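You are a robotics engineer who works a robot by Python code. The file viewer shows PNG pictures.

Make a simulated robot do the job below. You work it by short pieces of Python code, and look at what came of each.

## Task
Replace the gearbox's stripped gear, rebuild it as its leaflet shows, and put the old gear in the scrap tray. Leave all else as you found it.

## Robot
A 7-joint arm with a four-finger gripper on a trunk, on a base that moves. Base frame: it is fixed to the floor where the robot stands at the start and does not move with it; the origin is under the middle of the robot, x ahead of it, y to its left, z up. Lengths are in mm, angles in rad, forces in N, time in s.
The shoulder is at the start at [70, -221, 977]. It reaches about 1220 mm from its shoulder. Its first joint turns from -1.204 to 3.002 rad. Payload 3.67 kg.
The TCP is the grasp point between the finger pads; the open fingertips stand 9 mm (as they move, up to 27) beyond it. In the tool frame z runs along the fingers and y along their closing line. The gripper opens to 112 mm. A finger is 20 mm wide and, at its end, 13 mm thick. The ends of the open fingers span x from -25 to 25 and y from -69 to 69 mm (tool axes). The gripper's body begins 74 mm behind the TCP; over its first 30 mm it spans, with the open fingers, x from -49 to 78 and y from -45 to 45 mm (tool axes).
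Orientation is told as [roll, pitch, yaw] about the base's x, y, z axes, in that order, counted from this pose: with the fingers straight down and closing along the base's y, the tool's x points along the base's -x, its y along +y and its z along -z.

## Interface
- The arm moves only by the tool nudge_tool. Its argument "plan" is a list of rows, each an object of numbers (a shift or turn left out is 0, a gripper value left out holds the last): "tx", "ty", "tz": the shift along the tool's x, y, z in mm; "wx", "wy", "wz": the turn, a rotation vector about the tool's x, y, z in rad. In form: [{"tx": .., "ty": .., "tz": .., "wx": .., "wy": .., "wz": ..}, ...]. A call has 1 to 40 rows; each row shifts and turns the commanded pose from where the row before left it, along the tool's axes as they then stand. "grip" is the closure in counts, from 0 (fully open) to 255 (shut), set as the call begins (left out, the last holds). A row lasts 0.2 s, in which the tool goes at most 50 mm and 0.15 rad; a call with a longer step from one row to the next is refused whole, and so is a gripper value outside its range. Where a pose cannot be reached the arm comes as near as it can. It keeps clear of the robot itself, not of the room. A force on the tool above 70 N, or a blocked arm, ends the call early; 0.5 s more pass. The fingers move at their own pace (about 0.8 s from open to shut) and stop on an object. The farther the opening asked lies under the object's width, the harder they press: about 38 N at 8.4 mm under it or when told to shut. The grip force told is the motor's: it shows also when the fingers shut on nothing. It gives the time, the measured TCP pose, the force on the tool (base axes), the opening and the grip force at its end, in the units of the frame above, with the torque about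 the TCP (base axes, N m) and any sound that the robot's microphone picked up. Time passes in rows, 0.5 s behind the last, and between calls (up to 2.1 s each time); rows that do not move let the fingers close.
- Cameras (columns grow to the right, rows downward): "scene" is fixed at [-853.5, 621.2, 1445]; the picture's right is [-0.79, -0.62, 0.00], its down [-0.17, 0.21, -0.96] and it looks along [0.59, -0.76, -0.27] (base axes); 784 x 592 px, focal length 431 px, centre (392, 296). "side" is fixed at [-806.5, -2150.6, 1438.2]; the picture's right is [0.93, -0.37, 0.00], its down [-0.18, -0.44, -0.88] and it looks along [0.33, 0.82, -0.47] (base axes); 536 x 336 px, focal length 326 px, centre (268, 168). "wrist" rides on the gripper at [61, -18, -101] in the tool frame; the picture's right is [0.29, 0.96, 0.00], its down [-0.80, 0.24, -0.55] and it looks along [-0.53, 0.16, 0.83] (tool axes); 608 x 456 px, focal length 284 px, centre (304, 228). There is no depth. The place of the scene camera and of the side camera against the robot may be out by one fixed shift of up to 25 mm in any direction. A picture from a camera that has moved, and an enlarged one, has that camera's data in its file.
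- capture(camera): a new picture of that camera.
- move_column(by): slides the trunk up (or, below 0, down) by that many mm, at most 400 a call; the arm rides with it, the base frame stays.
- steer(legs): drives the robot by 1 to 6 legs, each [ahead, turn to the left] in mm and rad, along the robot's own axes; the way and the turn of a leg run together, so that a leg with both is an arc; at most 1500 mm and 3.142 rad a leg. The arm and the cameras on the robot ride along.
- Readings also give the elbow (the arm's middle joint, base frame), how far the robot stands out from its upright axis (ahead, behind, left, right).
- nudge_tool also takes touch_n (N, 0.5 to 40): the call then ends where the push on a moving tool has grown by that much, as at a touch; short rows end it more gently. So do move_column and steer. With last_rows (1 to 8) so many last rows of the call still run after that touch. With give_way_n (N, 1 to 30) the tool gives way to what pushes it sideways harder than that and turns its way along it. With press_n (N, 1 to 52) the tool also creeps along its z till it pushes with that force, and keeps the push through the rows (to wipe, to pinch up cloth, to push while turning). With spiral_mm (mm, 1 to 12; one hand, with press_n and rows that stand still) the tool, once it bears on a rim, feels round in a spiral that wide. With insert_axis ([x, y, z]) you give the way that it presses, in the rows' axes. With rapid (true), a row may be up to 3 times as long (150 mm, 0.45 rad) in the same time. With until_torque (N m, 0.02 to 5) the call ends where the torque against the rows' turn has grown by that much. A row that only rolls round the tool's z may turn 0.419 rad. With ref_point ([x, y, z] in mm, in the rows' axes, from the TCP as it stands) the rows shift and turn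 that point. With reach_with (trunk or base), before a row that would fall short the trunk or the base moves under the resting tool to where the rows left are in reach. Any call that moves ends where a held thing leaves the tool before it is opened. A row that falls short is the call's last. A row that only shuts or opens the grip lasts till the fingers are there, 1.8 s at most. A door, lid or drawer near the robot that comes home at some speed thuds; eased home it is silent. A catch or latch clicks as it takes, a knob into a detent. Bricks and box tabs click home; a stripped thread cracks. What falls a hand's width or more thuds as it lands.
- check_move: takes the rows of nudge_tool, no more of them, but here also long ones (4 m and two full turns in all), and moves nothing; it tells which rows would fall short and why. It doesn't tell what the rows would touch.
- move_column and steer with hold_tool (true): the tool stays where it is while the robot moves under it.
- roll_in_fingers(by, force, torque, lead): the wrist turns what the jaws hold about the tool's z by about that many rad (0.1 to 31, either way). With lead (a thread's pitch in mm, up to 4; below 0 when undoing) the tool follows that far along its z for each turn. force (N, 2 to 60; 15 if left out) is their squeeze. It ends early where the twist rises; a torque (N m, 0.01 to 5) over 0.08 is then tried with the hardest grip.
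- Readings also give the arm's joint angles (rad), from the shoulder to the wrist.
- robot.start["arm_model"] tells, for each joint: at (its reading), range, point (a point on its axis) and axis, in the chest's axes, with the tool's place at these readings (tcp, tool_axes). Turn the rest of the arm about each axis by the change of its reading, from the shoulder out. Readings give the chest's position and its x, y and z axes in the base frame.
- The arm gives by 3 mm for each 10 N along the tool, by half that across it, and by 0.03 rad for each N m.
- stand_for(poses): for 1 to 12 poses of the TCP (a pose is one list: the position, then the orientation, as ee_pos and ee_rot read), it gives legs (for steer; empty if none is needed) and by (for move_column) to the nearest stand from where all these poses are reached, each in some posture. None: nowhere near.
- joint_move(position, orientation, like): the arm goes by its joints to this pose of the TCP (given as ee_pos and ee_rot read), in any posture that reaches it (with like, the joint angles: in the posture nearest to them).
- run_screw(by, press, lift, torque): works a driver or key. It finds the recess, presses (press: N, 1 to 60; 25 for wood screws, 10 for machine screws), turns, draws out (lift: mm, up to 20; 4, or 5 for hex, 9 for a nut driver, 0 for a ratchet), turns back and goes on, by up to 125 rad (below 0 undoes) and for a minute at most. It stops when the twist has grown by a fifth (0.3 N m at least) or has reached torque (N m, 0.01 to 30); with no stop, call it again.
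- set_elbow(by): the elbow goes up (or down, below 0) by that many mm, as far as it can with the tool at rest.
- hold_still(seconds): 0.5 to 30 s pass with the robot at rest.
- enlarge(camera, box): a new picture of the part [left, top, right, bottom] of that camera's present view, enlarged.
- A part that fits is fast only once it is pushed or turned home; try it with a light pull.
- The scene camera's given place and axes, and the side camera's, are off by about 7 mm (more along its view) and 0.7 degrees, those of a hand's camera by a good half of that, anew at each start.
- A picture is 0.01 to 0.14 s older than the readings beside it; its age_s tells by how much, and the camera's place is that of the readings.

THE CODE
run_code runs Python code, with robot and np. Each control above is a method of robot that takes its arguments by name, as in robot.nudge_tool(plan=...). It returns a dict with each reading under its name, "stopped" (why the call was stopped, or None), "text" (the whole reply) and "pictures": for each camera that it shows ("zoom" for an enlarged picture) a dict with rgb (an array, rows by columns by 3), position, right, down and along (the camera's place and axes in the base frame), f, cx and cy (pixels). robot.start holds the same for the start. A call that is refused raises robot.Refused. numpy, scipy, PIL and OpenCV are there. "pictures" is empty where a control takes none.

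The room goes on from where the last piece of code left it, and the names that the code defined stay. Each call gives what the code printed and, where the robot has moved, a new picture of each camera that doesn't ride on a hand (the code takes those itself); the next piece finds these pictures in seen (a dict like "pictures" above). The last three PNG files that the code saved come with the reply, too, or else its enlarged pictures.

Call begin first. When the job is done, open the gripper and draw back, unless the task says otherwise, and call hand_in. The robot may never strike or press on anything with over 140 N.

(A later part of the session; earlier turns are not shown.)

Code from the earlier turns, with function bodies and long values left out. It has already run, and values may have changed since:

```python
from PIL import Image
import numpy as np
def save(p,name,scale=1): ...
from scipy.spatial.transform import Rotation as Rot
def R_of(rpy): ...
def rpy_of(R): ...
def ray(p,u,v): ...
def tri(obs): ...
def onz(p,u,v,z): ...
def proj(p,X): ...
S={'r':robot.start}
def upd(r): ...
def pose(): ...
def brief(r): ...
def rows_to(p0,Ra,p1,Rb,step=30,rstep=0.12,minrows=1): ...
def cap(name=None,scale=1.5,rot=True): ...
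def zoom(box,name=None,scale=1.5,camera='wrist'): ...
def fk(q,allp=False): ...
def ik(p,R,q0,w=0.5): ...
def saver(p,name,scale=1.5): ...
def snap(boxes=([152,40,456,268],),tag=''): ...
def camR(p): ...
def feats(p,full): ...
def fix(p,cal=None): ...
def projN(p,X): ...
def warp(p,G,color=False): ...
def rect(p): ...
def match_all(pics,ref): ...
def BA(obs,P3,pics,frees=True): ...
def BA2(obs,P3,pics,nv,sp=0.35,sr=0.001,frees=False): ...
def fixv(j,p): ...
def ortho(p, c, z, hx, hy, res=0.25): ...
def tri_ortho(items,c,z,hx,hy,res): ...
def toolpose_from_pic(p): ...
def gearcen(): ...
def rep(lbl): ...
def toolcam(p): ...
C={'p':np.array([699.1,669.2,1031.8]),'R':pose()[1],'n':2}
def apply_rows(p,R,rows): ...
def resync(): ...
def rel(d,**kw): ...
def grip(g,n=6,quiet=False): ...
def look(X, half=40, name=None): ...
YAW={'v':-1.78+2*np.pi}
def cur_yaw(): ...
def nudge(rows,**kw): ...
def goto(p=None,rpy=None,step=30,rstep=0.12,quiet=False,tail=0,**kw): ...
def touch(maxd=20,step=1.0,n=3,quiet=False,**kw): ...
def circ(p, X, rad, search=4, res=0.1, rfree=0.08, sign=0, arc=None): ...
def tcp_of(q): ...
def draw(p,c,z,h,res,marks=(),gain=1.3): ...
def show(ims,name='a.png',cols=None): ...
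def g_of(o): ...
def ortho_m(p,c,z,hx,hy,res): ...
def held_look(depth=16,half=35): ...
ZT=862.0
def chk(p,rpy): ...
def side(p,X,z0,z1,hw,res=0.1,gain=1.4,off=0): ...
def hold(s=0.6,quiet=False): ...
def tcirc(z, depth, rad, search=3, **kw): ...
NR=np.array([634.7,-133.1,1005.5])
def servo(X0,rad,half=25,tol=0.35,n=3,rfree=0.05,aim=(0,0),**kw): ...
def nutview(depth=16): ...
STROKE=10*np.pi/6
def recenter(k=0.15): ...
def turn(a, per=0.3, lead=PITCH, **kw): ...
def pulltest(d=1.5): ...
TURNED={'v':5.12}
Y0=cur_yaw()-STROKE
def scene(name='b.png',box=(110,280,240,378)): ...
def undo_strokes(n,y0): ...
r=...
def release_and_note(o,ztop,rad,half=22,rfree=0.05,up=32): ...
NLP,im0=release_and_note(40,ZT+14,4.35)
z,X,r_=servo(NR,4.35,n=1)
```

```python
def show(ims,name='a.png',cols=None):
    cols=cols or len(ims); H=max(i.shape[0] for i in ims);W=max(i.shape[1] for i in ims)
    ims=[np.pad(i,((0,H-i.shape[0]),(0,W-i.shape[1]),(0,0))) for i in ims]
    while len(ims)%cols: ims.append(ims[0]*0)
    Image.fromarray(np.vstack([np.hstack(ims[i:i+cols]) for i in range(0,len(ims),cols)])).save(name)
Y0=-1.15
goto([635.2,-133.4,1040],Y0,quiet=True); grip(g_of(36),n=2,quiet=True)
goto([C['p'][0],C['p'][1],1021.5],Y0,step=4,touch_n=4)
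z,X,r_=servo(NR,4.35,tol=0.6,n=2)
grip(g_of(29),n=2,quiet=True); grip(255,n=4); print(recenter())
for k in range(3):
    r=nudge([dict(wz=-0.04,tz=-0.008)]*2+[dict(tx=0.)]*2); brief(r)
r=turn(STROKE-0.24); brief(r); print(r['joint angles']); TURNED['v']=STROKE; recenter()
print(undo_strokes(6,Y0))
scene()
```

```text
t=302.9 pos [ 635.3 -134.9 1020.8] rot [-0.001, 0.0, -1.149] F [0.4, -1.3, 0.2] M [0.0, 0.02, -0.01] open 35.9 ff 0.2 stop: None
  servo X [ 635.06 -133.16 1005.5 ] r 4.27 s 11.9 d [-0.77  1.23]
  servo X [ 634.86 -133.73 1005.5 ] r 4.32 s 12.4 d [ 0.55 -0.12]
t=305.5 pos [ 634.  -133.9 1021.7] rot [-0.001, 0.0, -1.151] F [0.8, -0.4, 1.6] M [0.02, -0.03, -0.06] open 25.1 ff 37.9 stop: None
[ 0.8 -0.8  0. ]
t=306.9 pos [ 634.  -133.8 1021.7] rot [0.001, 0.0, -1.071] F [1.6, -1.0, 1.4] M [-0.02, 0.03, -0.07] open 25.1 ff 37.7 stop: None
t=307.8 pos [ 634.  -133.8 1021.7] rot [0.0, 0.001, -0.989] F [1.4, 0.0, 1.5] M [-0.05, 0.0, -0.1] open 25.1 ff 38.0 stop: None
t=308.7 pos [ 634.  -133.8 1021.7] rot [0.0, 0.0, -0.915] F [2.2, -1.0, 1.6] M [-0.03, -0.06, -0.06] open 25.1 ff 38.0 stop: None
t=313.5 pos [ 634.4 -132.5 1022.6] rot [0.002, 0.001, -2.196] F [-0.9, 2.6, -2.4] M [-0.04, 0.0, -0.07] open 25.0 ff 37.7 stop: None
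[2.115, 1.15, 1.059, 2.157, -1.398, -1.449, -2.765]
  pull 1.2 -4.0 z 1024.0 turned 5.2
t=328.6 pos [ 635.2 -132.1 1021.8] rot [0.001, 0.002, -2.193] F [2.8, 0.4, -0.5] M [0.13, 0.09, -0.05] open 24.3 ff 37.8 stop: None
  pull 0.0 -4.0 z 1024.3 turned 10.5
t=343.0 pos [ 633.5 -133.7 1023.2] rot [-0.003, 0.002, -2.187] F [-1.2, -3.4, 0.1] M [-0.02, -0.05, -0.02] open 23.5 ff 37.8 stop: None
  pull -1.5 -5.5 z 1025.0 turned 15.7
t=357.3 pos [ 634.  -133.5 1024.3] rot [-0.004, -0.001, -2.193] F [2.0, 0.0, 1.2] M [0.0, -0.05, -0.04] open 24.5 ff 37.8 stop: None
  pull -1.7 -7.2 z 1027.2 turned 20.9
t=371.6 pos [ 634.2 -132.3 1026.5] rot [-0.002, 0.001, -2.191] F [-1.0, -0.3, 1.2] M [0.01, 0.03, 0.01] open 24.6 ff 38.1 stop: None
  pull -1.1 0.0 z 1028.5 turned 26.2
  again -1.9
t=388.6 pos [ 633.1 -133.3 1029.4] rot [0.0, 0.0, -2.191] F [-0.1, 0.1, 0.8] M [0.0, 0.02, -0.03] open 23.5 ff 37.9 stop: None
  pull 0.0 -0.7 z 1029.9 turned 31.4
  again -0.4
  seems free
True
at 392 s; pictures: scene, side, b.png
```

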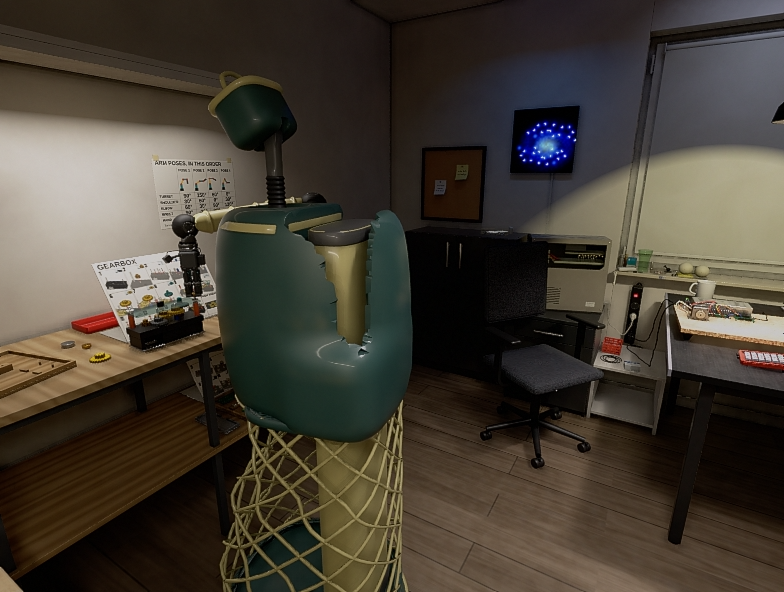

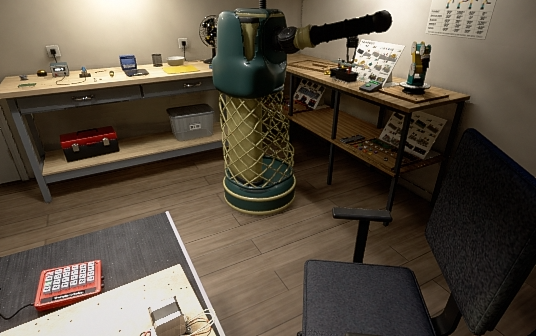

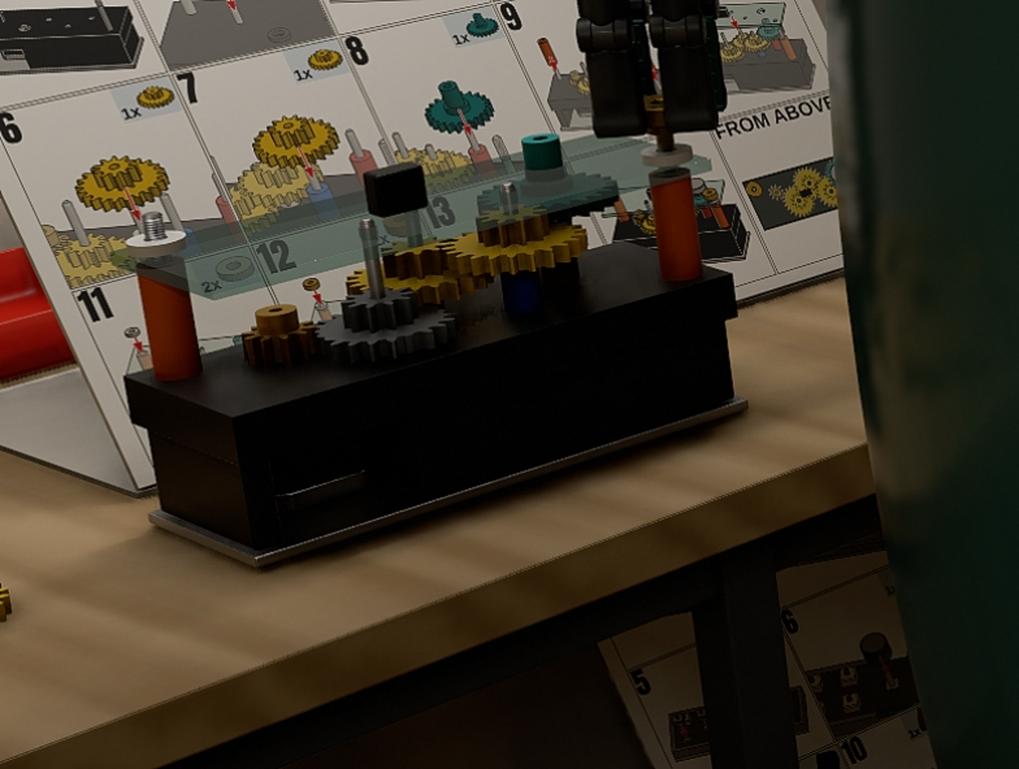

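```python
r=nudge([dict(tz=-1.5)]*8,touch_n=4); brief(r)
if not r['stopped']:
    rel([0,0,40],step=12,quiet=True)
    goto([700,140,1085],0.12,rstep=0.14)
    im1=nutview()
    goto([785,245,1060],0.12,quiet=True); goto([785,245,902],0.12,step=20); r=touch(20)
    NRP,im0=release_and_note(40,ZT+14,4.35)
    goto([C['p'][0],C['p'][1],1070],quiet=True)
    WL=np.array([674.6,70.5,991.5]); WR=np.array([634.8,-133.4,991.5])
    goto([WL[0],WL[1],1070],0.12,quiet=True); grip(g_of(34),n=1,quiet=True); goto([WL[0],WL[1],1035],0.12,step=12,tail=1)
    z,X,r_=servo(WL,11,n=1,rfree=0.03)
    show([im1,im0,draw(z,WL,WL[2],17.5,0.07,[(X,r_)],1.0)])
```

```text
t=394.4 pos [ 632.9 -133.7 1042.3] rot [0.0, 0.0, -2.194] F [-0.5, 0.7, -1.2] M [0.01, -0.03, -0.04] open 23.5 ff 37.8 stop: None
t=401.9 pos [ 701.1  139.1 1085.7] rot [0.005, -0.003, 0.119] F [-0.3, -0.3, -0.6] M [0.0, -0.02, 0.0] open 23.5 ff 37.9 stop: None
  hole [-0.58  0.12 16.  ] r 4.45 stud offs [-1.55 -0.87  0.  ] r 2.85 s 3.6
t=405.4 pos [785.8 245.2 900.1] rot [0.002, -0.002, 0.121] F [-0.3, 1.0, 0.0] M [-0.03, 0.01, 0.0] open 23.5 ff 37.8 stop: None
t=408.7 pos [786.1 245.6 890.9] rot [0.002, -0.002, 0.121] F [0.6, -0.1, 1.8] M [0.0, 0.0, 0.0] open 23.5 ff 37.6 stop: stopped in row 14: the force on the tool changed by as much as was asked; the commanded pose now lies on the row's line, as far along as the tool got
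placed at [787.3  246.35 876.  ] 4.403639480401406 10.279257553542454
t=416.2 pos [ 673.8   69.9 1034.8] rot [-0.002, 0.0, 0.118] F [-0.4, 0.2, -0.2] M [-0.03, 0.0, 0.01] open 33.5 ff 0.1 stop: None
  servo X [677.14  69.42 991.5 ] r 11.09 s 11.8 d [1.76 0.05]
at 416 s; pictures: scene, side, a.png
```

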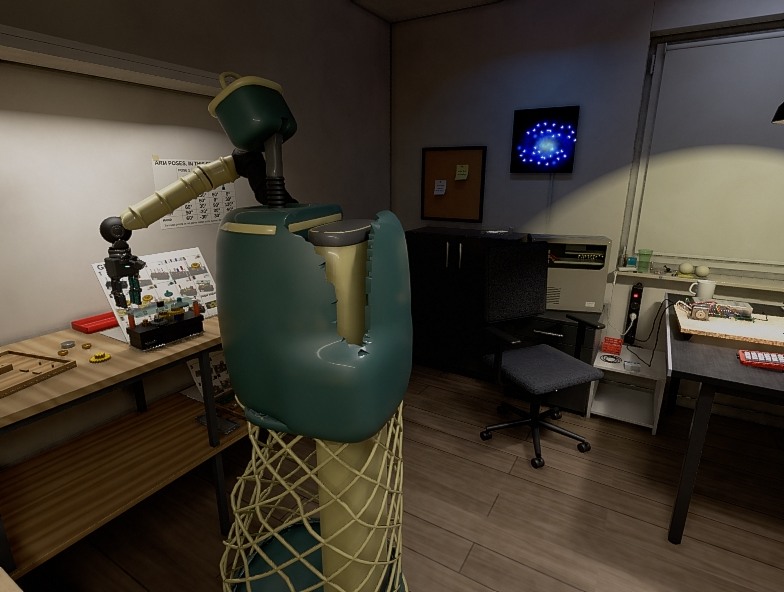

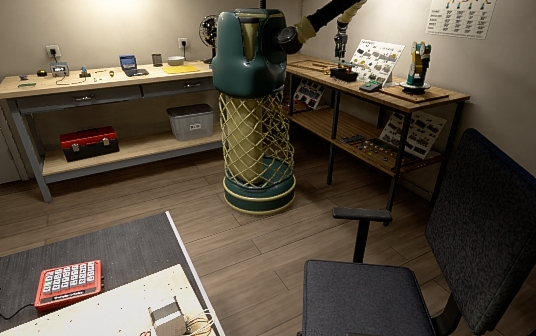

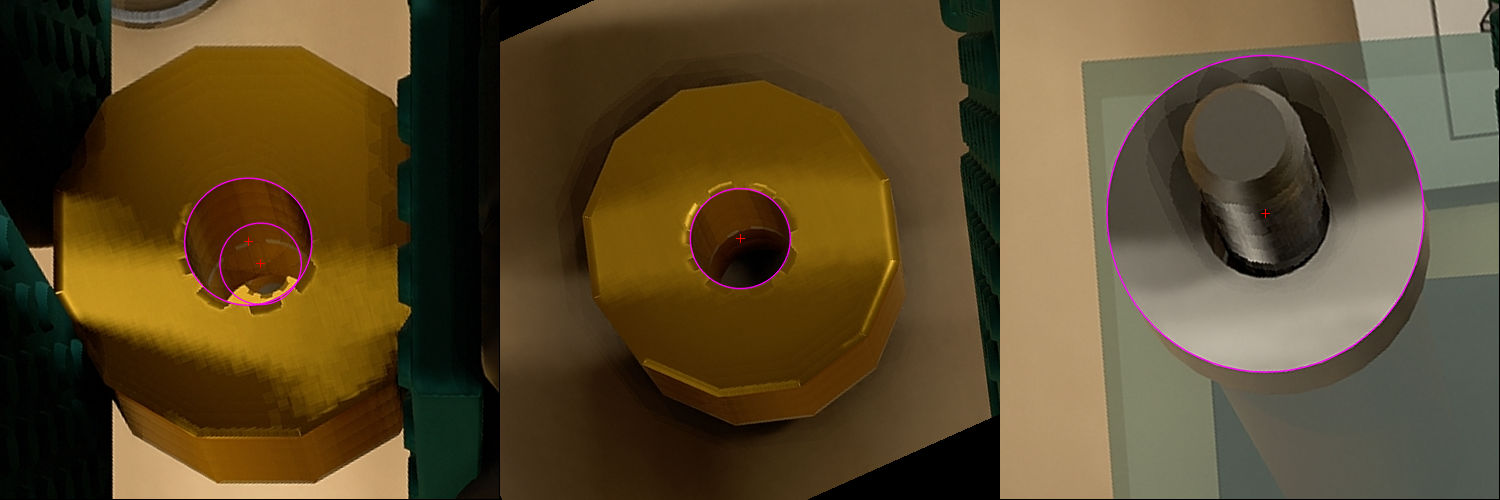

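```python
def pick_washer(W,yaw,zsurf):
    grip(g_of(30),n=1,quiet=True)
    goto([C['p'][0],C['p'][1],zsurf+26.3+5],yaw,step=5,touch_n=4,quiet=True)
    z,X,r_=servo(W,11,half=20,tol=0.6,n=3,rfree=0.03)
    r=touch(10,step=0.6,n=2.5)
    nudge([dict(tz=-0.8)])
    grip(g_of(23),n=1,quiet=True); grip(g_of(10),n=4); hold()
    return X
rel([1.5,0,0],quiet=True)
WL=pick_washer(WL,0.12,986.5)
z=held_look(22,22); print(tcirc(z,21.8,11,rfree=0.03)[:3]); im0=z['rgb'][::-1,::-1]
r=nudge([dict(tz=-1.5)]*14,touch_n=3); brief(r)
z=held_look(22,22); print(tcirc(z,21.8,11,rfree=0.03)[:3]); show([im0,z['rgb'][::-1,::-1]]); scene()
```

```text
servo X [675.99  70.79 991.5 ] r 11.18 s 11.5 d [0.34 0.14]
t=421.0 pos [ 676.8   70.5 1012.8] rot [-0.002, 0.0, 0.118] F [0.6, -0.2, 0.6] M [-0.04, -0.03, -0.01] open 29.7 ff 0.3 stop: stopped in row 10: the force on the tool changed by as much as was asked; the commanded pose now lies on the row's line, as far along as the tool got
t=423.9 pos [ 676.1   70.7 1013.3] rot [0.0, 0.002, 0.118] F [1.0, 0.6, -0.3] M [0.01, -0.01, -0.04] open 17.8 ff 26.6 stop: None
t=424.5 pos [ 676.1   70.6 1013.2] rot [0.0, 0.002, 0.118] F [-1.1, 0.7, 0.1] M [0.02, -0.02, -0.02] open 17.8 ff 26.8 stop: None
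(array([-0.2 ,  0.06, 21.8 ]), np.float64(11.073919287677167), np.float64(8.189774022259916))
t=427.6 pos [ 676.4   71.9 1035.4] rot [0.0, 0.002, 0.118] F [0.5, 0.6, 0.5] M [0.0, 0.04, 0.01] open 17.8 ff 26.5 stop: None
(array([-0.16,  0.03, 21.8 ]), np.float64(11.069517386461527), np.float64(8.109343689003508))
at 428 s; pictures: scene, side, a.png, b.png
```

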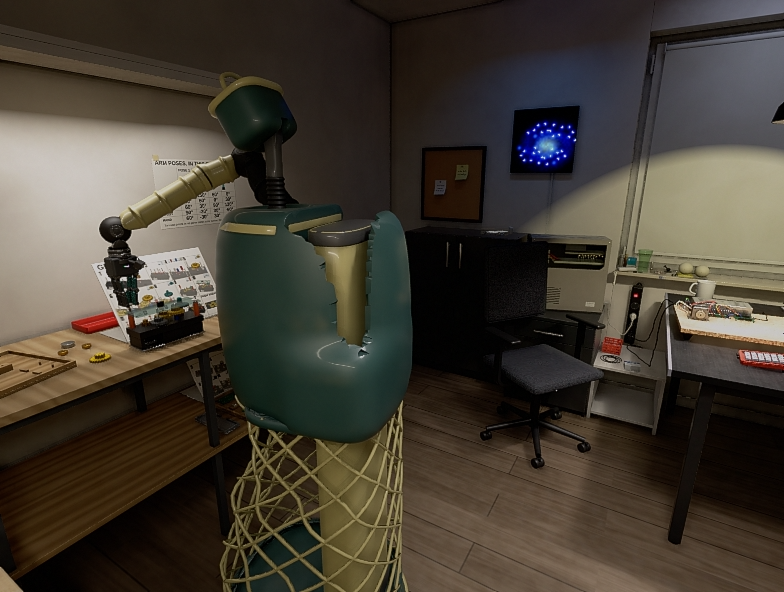

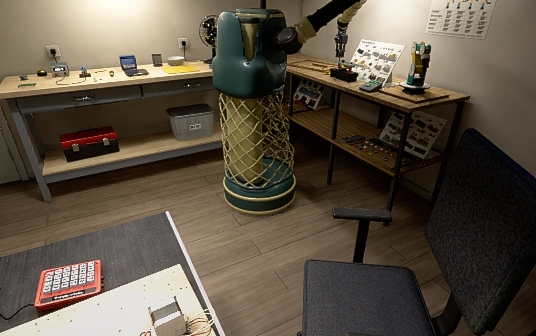

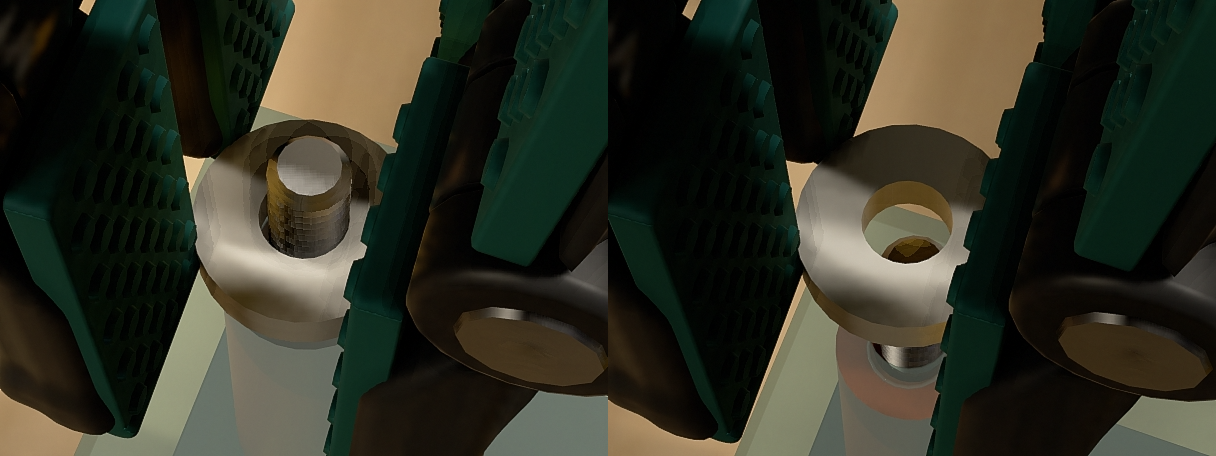

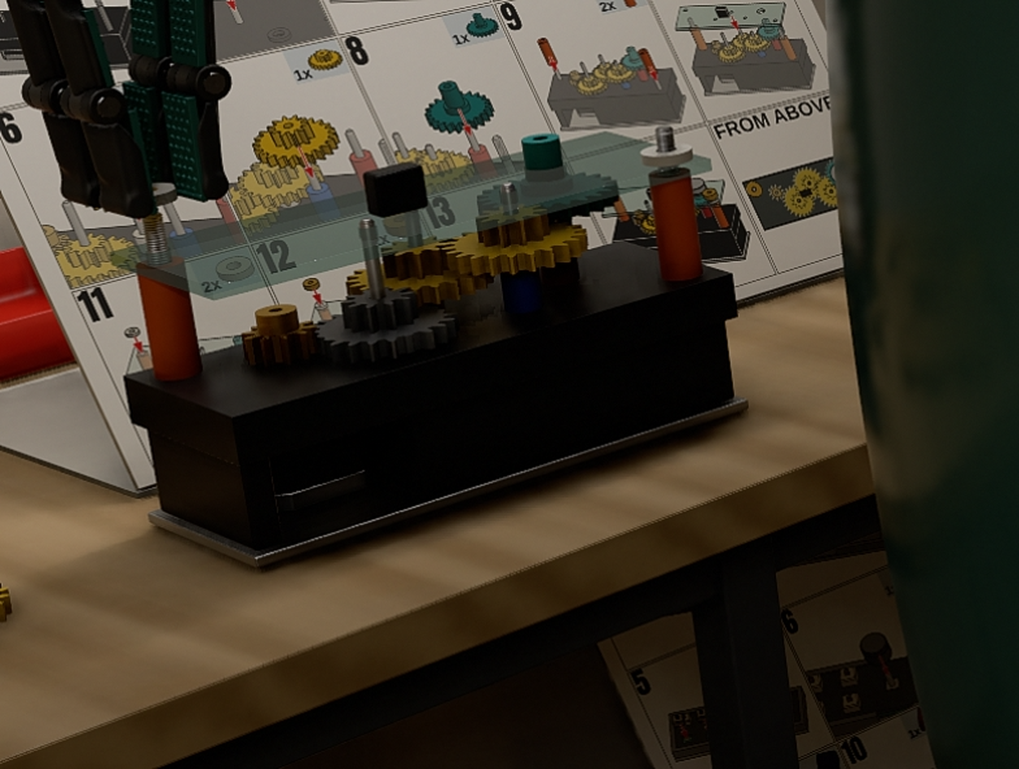

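```python
def place_at(x,y,ztcp,yaw,zhi=1065):
    goto([C['p'][0],C['p'][1],max(zhi,C['p'][2])],quiet=True,step=15)
    goto([x,y,C['p'][2]],yaw,quiet=True)
    goto([x,y,ztcp+8],yaw,step=20,quiet=True)
    return touch(16,step=0.8,n=2.5)
r=place_at(665,405,896.5,0.35)
WLP,im0=release_and_note(32,875,11,rfree=0.03)
goto([C['p'][0],C['p'][1],1065],quiet=True)
goto([WR[0],WR[1],1065],0.12,quiet=True); goto([WR[0],WR[1],1035],0.12,step=12,tail=1)
z,X,r_=servo(WR,11,n=2,rfree=0.03,tol=0.8)
WR=pick_washer(WR,0.12,986.5)
r=nudge([dict(tz=-1.5)]*14,touch_n=3); brief(r)
z=held_look(22,22); print(tcirc(z,21.8,11,rfree=0.03)[:3]); show([im0,z['rgb'][::-1,::-1]])
```

```text
t=437.4 pos [665.1 404.5 897.3] rot [-0.003, -0.004, 0.351] F [-0.9, -0.2, 0.0] M [-0.01, 0.02, 0.01] open 17.8 ff 26.2 stop: stopped in row 11: the force on the tool changed by as much as was asked; the commanded pose now lies on the row's line, as far along as the tool got
placed at [665.12 404.17 875.  ] 11.133682191862931 12.881817973130012
t=447.0 pos [ 634.  -134.7 1035.3] rot [0.001, 0.004, 0.12] F [-0.1, -0.5, -0.2] M [0.04, 0.01, -0.01] open 32.0 ff 0.0 stop: None
  servo X [ 634.2  -132.86  991.5 ] r 11.09 s 10.2 d [-0.25  1.93]
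  servo X [ 634.56 -131.71  991.5 ] r 11.19 s 10.1 d [0.5  0.01]
  servo X [ 634.02 -133.18  991.5 ] r 11.11 s 10.2 d [ 0.3  -0.41]
t=452.0 pos [ 635.3 -131.5 1012.9] rot [0.001, 0.004, 0.12] F [-0.4, 0.4, 1.4] M [0.03, -0.04, 0.01] open 29.6 ff 0.0 stop: stopped in row 10: the force on the tool changed by as much as was asked; the commanded pose now lies on the row's line, as far along as the tool got
t=454.3 pos [ 635.4 -133.  1014. ] rot [0.006, 0.0, 0.112] F [-0.6, -2.0, 0.9] M [-0.06, 0.05, 0.0] open 18.4 ff 29.5 stop: None
t=454.9 pos [ 635.4 -133.  1014. ] rot [0.006, 0.0, 0.112] F [-0.3, -2.0, 0.3] M [-0.06, 0.01, -0.02] open 18.4 ff 29.9 stop: None
t=456.2 pos [ 634.6 -132.9 1015.8] rot [0.006, -0.002, 0.112] F [0.8, -1.3, 0.6] M [-0.01, 0.01, -0.02] open 18.4 ff 29.9 stop: stopped in row 4: the force on the tool changed by as much as was asked; the commanded pose now lies on the row's line, as far along as the tool got
(array([ 0.34,  0.1 , 21.8 ]), np.float64(11.04516481934745), np.float64(7.676717932077439))
at 456 s; pictures: scene, side, a.png
```

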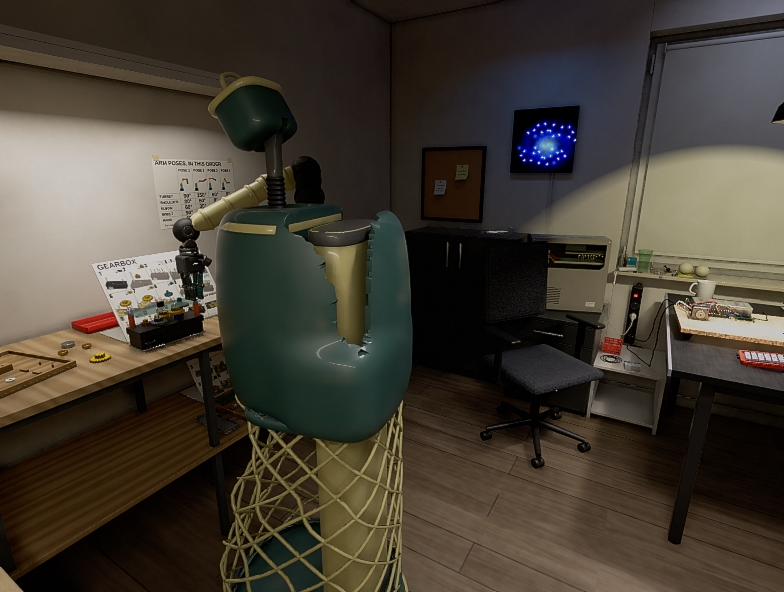

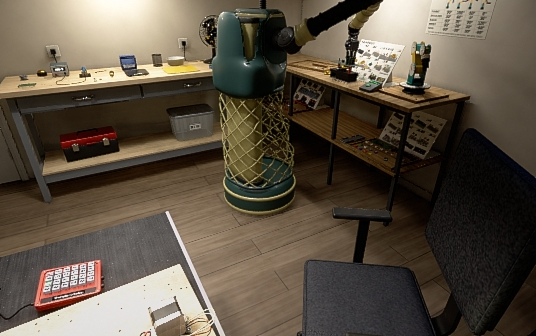

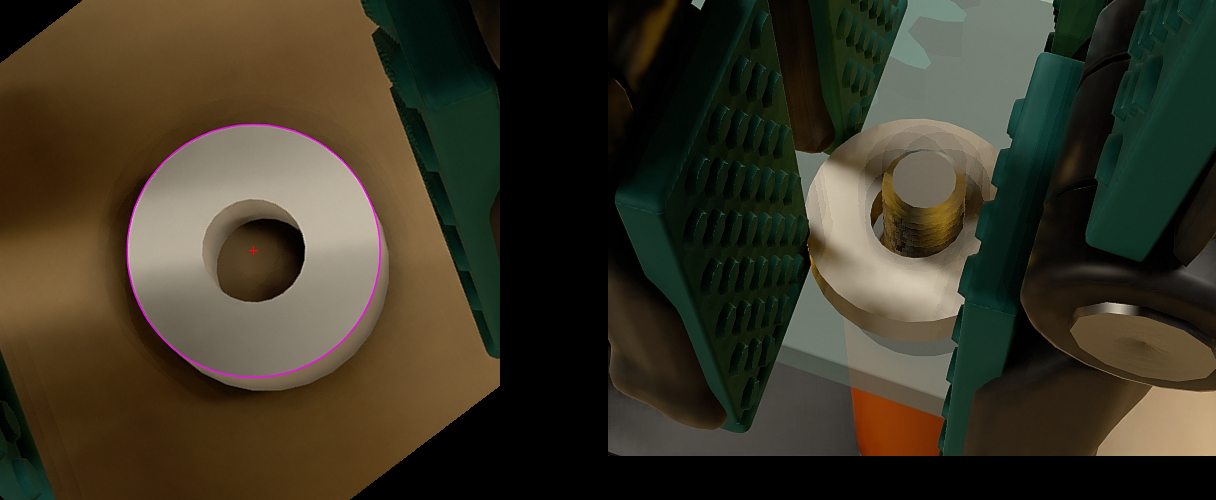

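```python
def nudge(rows,**kw):
    y0=cur_yaw(); p0,Ra=C['p'].copy(),C['R'].copy()
    r=upd(robot.nudge_tool(plan=rows,**kw))
    pm,Rm=pose(); p1,R1=apply_rows(p0,Ra,rows)
    if 'out of reach' in r['text']:
        print('!!',[l for l in r['text'].split('\n') if 'out of reach' in l]); resync()
    elif any(k in kw for k in('press_n','give_way_n','spiral_mm')): resync()
    elif r['stopped']:
        if "row's line" in r['stopped'] and np.linalg.norm(p1-p0)>1 and Rot.from_matrix(Ra.T@R1).magnitude()<0.02:
            d=(p1-p0)/np.linalg.norm(p1-p0); C['p']=p0+d*((pm-p0)@d); C['n']=2
        else: resync()
    else:
        C['p'],C['R']=p1,R1
        if np.linalg.norm(pm-C['p'])>6 and np.linalg.norm(r['force'])<3: print('!! resync',pm-C['p']); resync()
        elif np.linalg.norm(r['force'])<2.5:
            C['n']+=1; a=max(1/C['n'],0.15)
            C['p']=C['p']+a*(pm-C['p']); C['R']=C['R']@Rot.from_rotvec(a*Rot.from_matrix(C['R'].T@Rm).as_rotvec()).as_matrix()
    if r['stopped']:
        import re
        m=re.search(r'row (\d+)',r['stopped']); k=int(m.group(1)) if m else len(rows)
        YAW['v']=y0-sum(x.get('wz',0) for x in rows[:k])
    else: YAW['v']=y0-sum(x.get('wz',0) for x in rows)
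    YAW['v']=cur_yaw()
    return r
rel([0,-0.9,0],quiet=True); hold()
r=nudge([dict(tz=-1.5)]*14,touch_n=4); brief(r)
z=held_look(22,22); print(tcirc(z,21.8,11,rfree=0.03)[:3]); show([z['rgb'][::-1,::-1]])
```

```text
t=457.3 pos [ 634.7 -133.1 1016. ] rot [0.008, -0.001, 0.113] F [-1.0, -1.1, 0.7] M [0.01, 0.0, 0.0] open 18.4 ff 29.3 stop: None
t=460.6 pos [ 635.  -133.1 1036.8] rot [0.008, -0.001, 0.113] F [0.5, -0.2, -0.9] M [0.0, -0.04, 0.0] open 18.4 ff 30.2 stop: None
(array([ 0.31,  0.09, 21.8 ]), np.float64(11.03491494554587), np.float64(7.458028346493861))
at 461 s; pictures: scene, side, a.png
```

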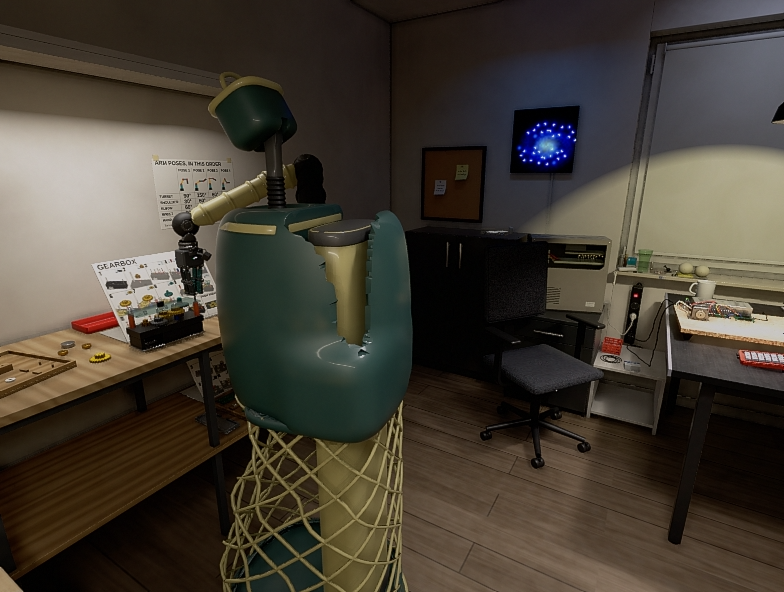

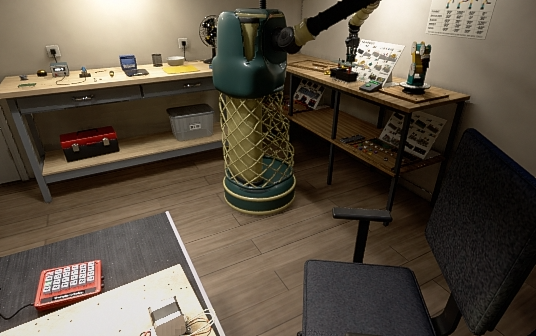

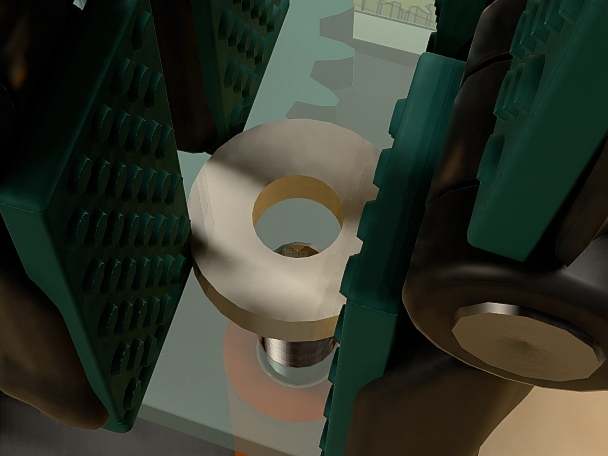

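```python
r=place_at(642,468,896.5,0.35)
WRP,im0=release_and_note(32,875,11,rfree=0.03)
goto([C['p'][0],C['p'][1],1070],quiet=True)
KN=np.array([650.6,-18.8,1004.7])
grip(g_of(45),n=1,quiet=True)
goto([KN[0],KN[1],1070],1.65,quiet=True); goto([KN[0],KN[1],1045],1.65,step=12,tail=1)
z=look(KN,30); t,R=tcp_of(z); print(t); KZ=z
show([im0,draw(z,t,KN[2],20,0.05,[(t,1)],2.0)])
```

```text
t=470.9 pos [639.3 466.8 896.3] rot [-0.003, 0.004, 0.353] F [0.5, 0.2, 1.5] M [0.01, 0.0, -0.05] open 18.4 ff 29.9 stop: stopped in row 10: the force on the tool changed by as much as was asked; the commanded pose now lies on the row's line, as far along as the tool got
placed at [640.28 466.57 875.  ] 11.062626708030379 12.402342340192568
t=480.3 pos [ 651.   -19.  1045.2] rot [0.0, -0.001, 1.646] F [-0.9, 0.3, 0.3] M [-0.03, -0.01, 0.02] open 45.1 ff 0.0 stop: None
[ 650.12  -18.06 1045.92]
at 480 s; pictures: scene, side, a.png
```

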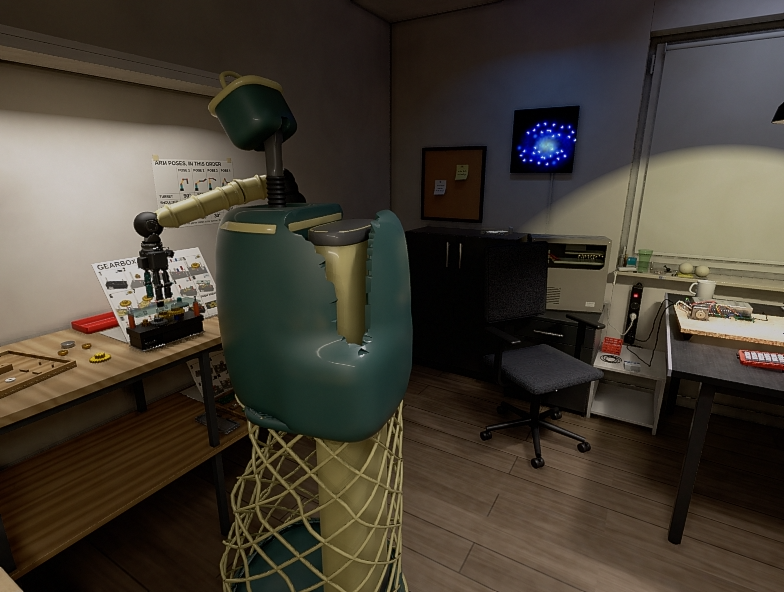

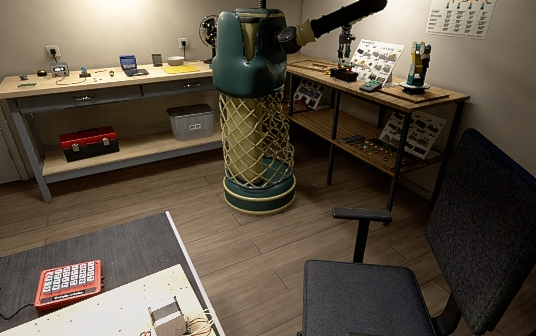

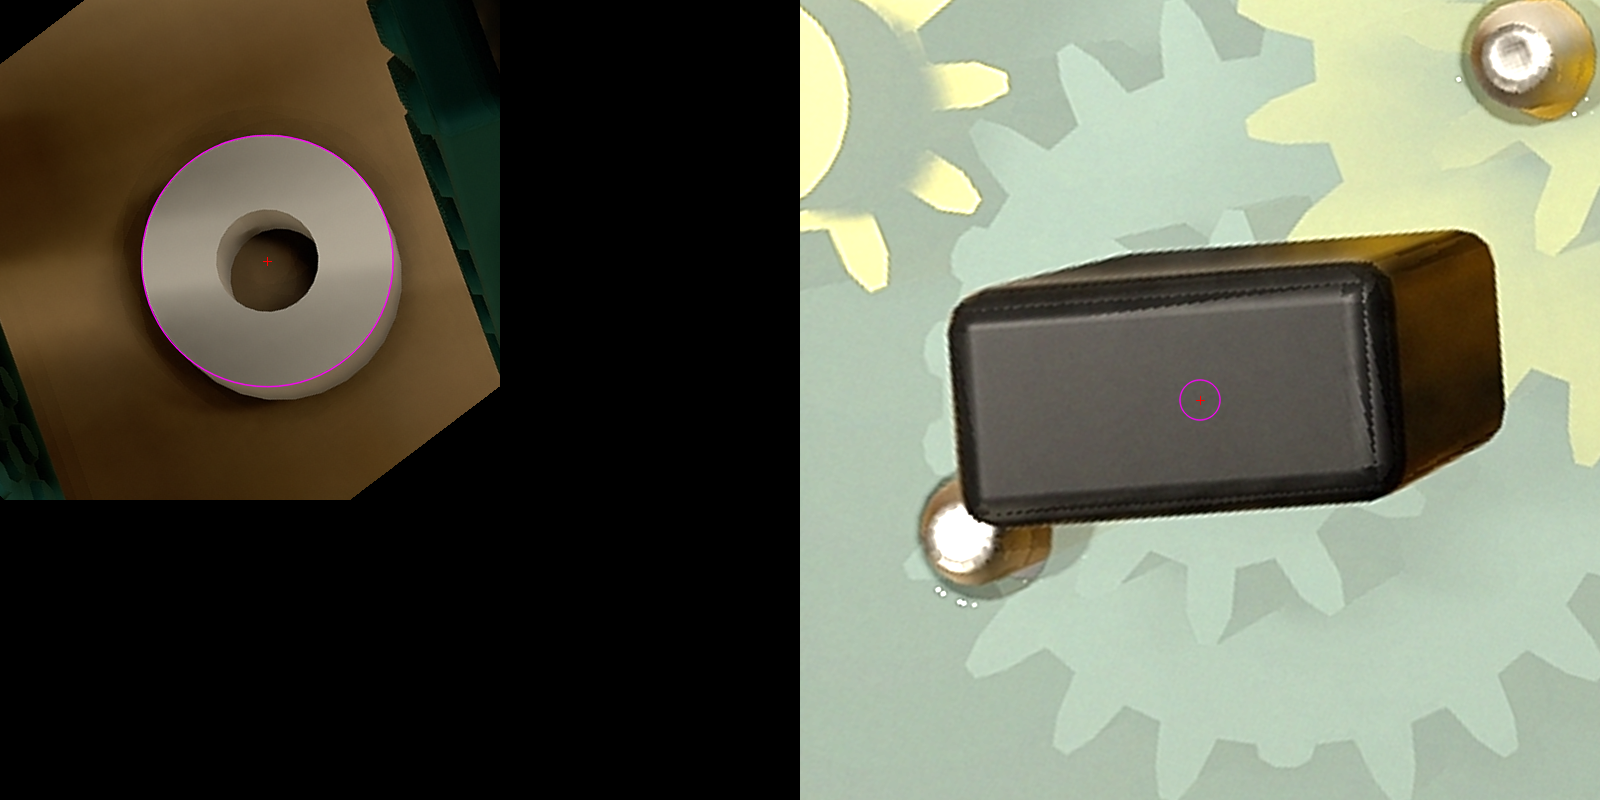

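```python
grip(g_of(24),n=1,quiet=True)
goto(C['p']+[0.2,1.4,0],1.646,quiet=True)
goto([C['p'][0],C['p'][1],1018.3],1.646,step=4,touch_n=4)
grip(g_of(15),n=2,quiet=True); grip(255,n=4); print(recenter()); hold()
COV_P,COV_R=C['p'].copy(),pose()[1]; COV_rot=S['r']['ee_rot']
COV_full=cap(); COV_z=[zoom(b) for b in ([152,20,456,248],[250,120,402,234],[200,20,352,134],[280,200,432,314])]
show([p['rgb'][::-1,::-1] for p in COV_z],'a.png',2)
for k in range(4):
    r=nudge([dict(tz=-1.2)]*5+[dict(tx=0.)]*2,touch_n=6); brief(r)
    if r['stopped']: break
scene()
```

```text
t=483.4 pos [ 650.7  -17.7 1019. ] rot [-0.005, 0.006, 1.644] F [-0.1, 0.3, 0.3] M [0.01, 0.01, 0.0] open 23.9 ff 0.1 stop: None
t=485.4 pos [ 650.   -17.3 1018.2] rot [-0.004, 0.003, 1.646] F [1.1, 0.3, -0.1] M [0.02, -0.03, -0.06] open 12.2 ff 37.5 stop: None
[ 0.9 -0.5 -0.2]
t=486.5 pos [ 650.   -17.3 1018.2] rot [-0.004, 0.003, 1.646] F [1.1, 0.6, 0.1] M [0.0, 0.02, -0.03] open 12.2 ff 37.2 stop: None
t=488.1 pos [ 650.   -15.3 1022.7] rot [-0.002, 0.004, 1.644] F [0.9, -1.3, -1.0] M [-0.04, -0.03, -0.13] open 12.0 ff 37.9 stop: None
t=489.7 pos [ 650.   -16.8 1030. ] rot [-0.002, 0.004, 1.644] F [1.0, -1.7, -1.9] M [-0.05, -0.02, -0.07] open 12.0 ff 38.0 stop: None
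t=491.3 pos [ 649.9  -15.6 1036.6] rot [-0.005, 0.002, 1.643] F [0.5, -0.3, -1.0] M [-0.01, -0.04, -0.1] open 12.0 ff 37.6 stop: None
t=492.9 pos [ 650.4  -16.2 1042.8] rot [-0.004, 0.004, 1.645] F [0.0, -0.4, -1.8] M [0.01, -0.01, 0.0] open 12.0 ff 38.3 stop: None
at 493 s; pictures: scene, side, a.png, b.png
```

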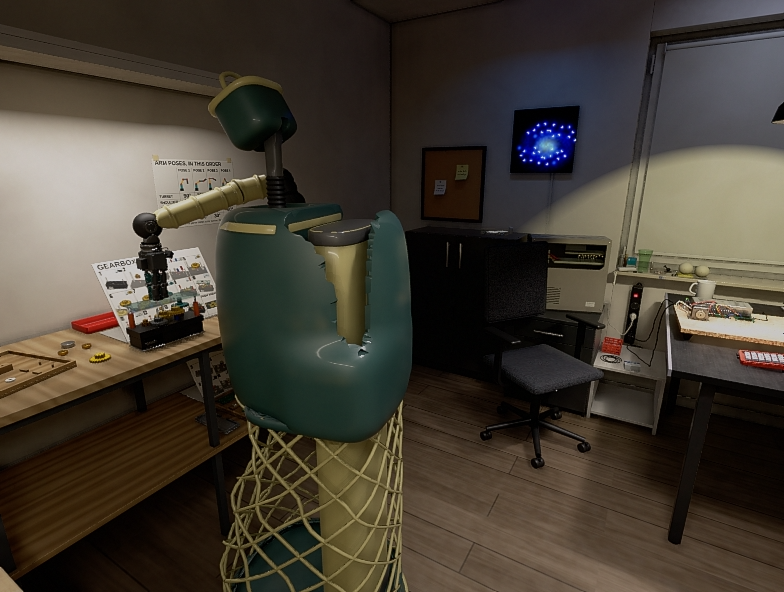

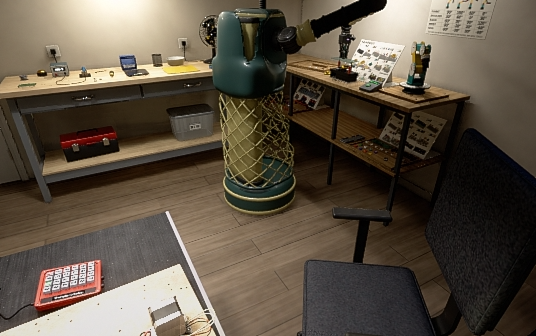

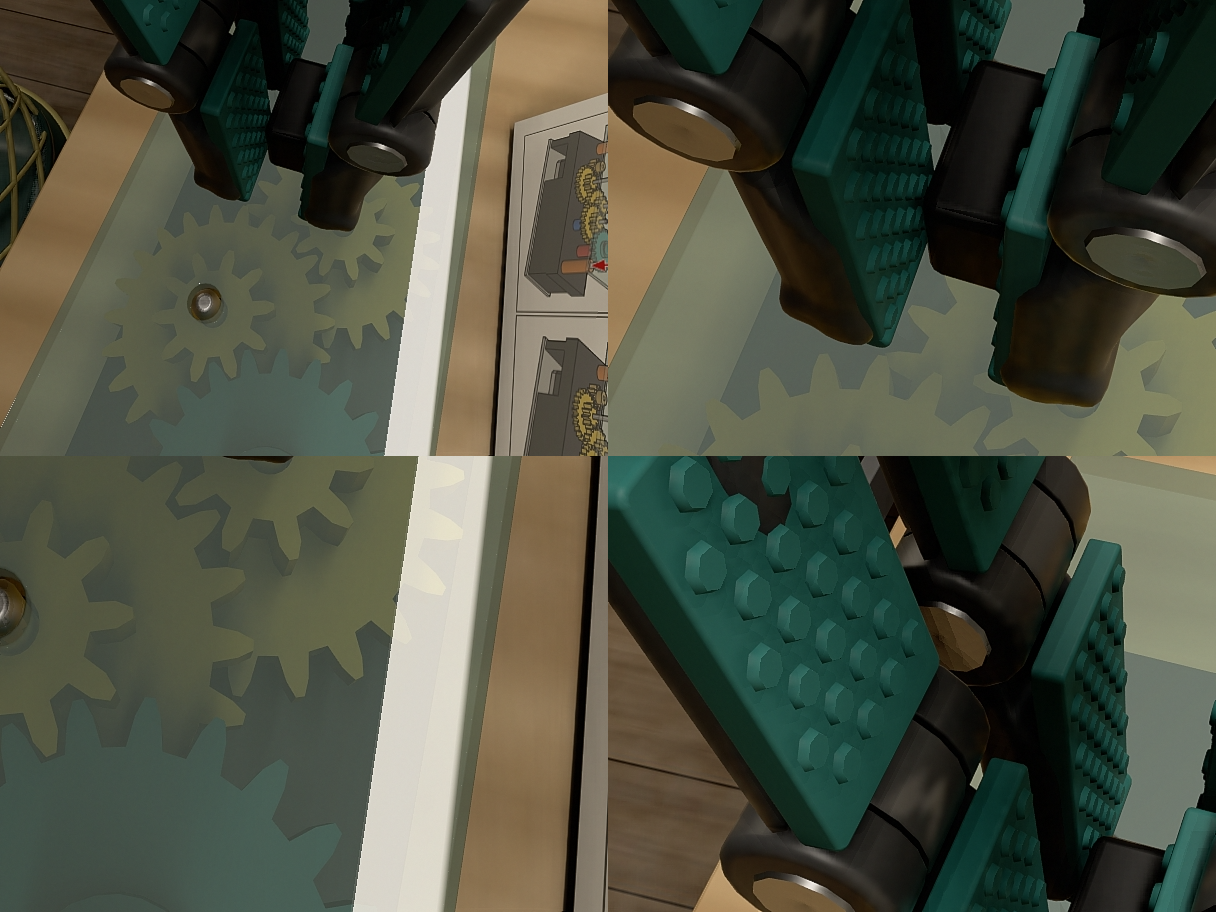

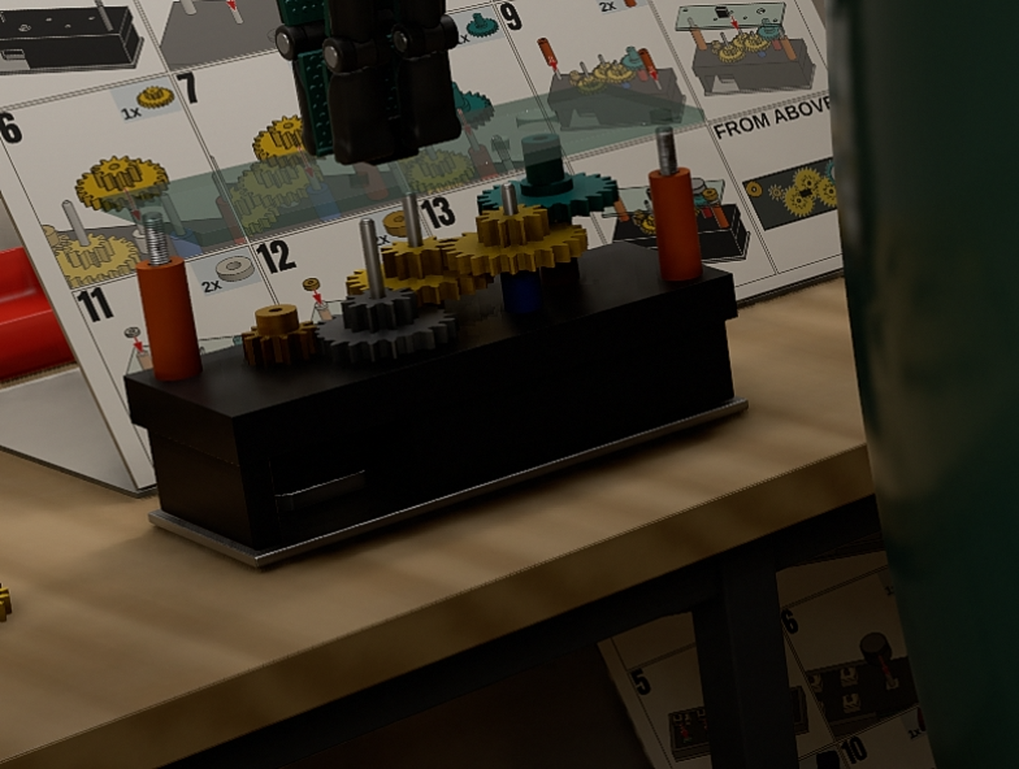

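```python
BOXES=([152,20,456,248],[250,120,402,234],[270,0,422,114],[0,0,608,456])
COVH=[zoom(b) for b in BOXES[:3]]+[cap()]; COVH_P=C['p'].copy(); print(COVH_P,COV_P)
saver(COVH[3],'b.png',1.6)
rel([0,0,35],step=8,quiet=True)
goto([549,306,1078],1.646+0.09,step=20)
goto([549,306,908],step=15)
r=touch(16,step=0.8,n=3)
z=cap(); saver(z,'a.png',1.6)
```

```text
[ 650.36  -16.75 1042.33] [ 650.55  -17.4  1018.45]
t=498.2 pos [ 545.8  307.5 1077.8] rot [0.006, 0.004, 1.737] F [-0.2, 0.3, -1.1] M [0.01, 0.04, -0.02] open 12.0 ff 38.1 stop: None
t=501.1 pos [544.6 306.  908.1] rot [0.007, 0.003, 1.735] F [-0.2, 0.2, -1.4] M [0.01, -0.02, -0.03] open 12.0 ff 38.3 stop: None
t=504.6 pos [547.9 306.7 898.4] rot [0.007, 0.003, 1.737] F [0.5, -0.9, 0.9] M [0.23, 0.14, 0.03] open 12.0 ff 37.2 stop: stopped in row 15: the force on the tool changed by as much as was asked; the commanded pose now lies on the row's line, as far along as the tool got
at 505 s; pictures: scene, side, b.png, a.png
```

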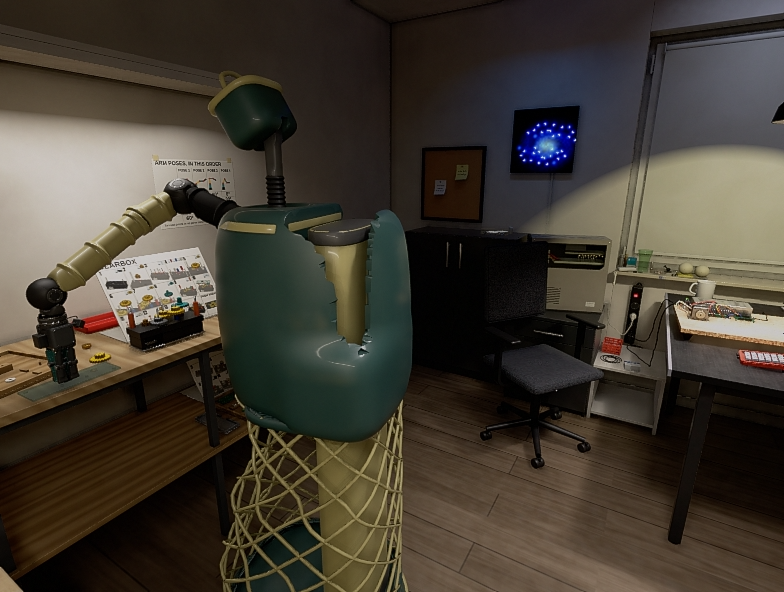

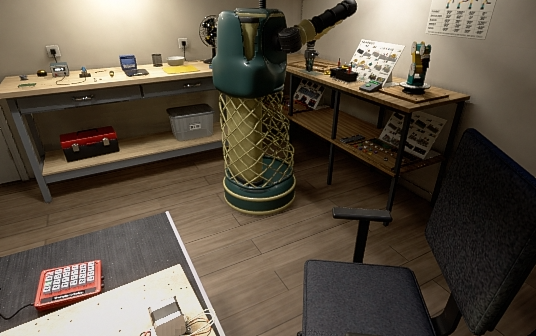

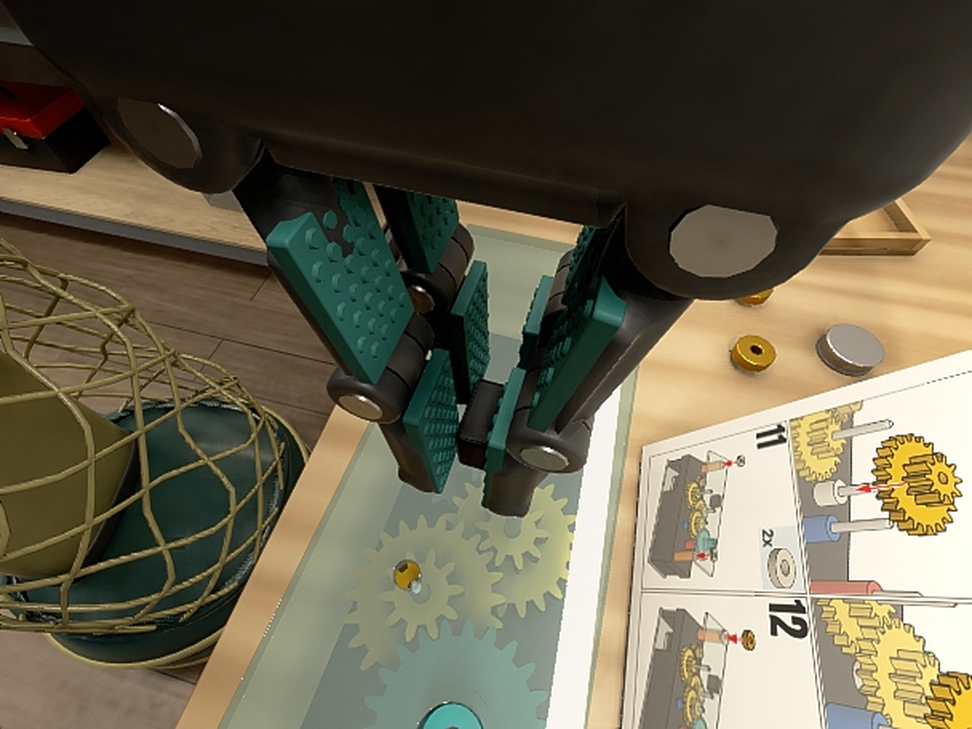

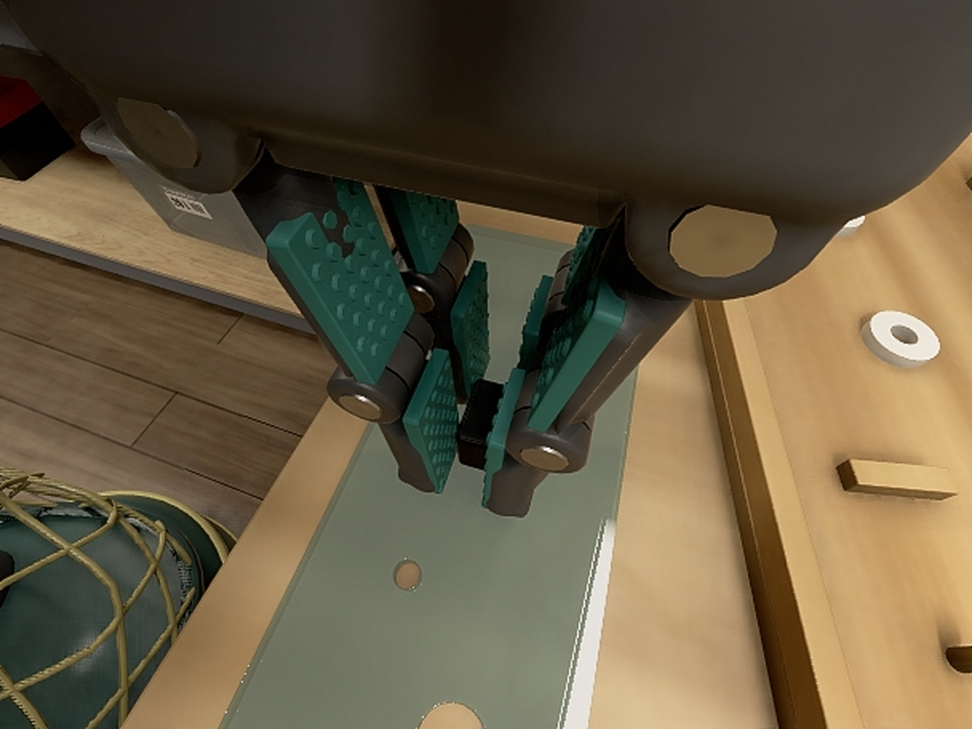

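```python
grip(g_of(26),n=3)
COVT_P=C['p'].copy(); COVT_yaw=cur_yaw()
rel([0,0,30],step=8,quiet=True); COVT=look([548,306,885],70)
goto([C['p'][0],C['p'][1],1080],quiet=True); grip(0,n=1,quiet=True)
GV=[]
for yaw,dx,dy in [(1.65,0,-10),(0.08,10,0),(-1.35,0,10),(0.08,40,0),(1.65,0,30),(3.1,-10,0)]:
    goto([655+dx,-35+dy,1075],yaw,quiet=True,tail=2)
    GV.append((look([650,0,960],48),look([660,-75,970],52)))
show([draw(g[i],c,965,50,0.25,gain=1.2) for i,c in ((0,(650,0)),(1,(660,-75))) for g in GV[:3]],'a.png',3)
saver(COVT,'b.png',1.2)
```

```text
t=505.5 pos [548.1 306.9 898. ] rot [0.008, 0.002, 1.737] F [-0.1, 0.2, -0.7] M [0.02, 0.0, -0.01] open 25.7 ff 0.0 stop: None
at 529 s; pictures: scene, side, a.png, b.png
```

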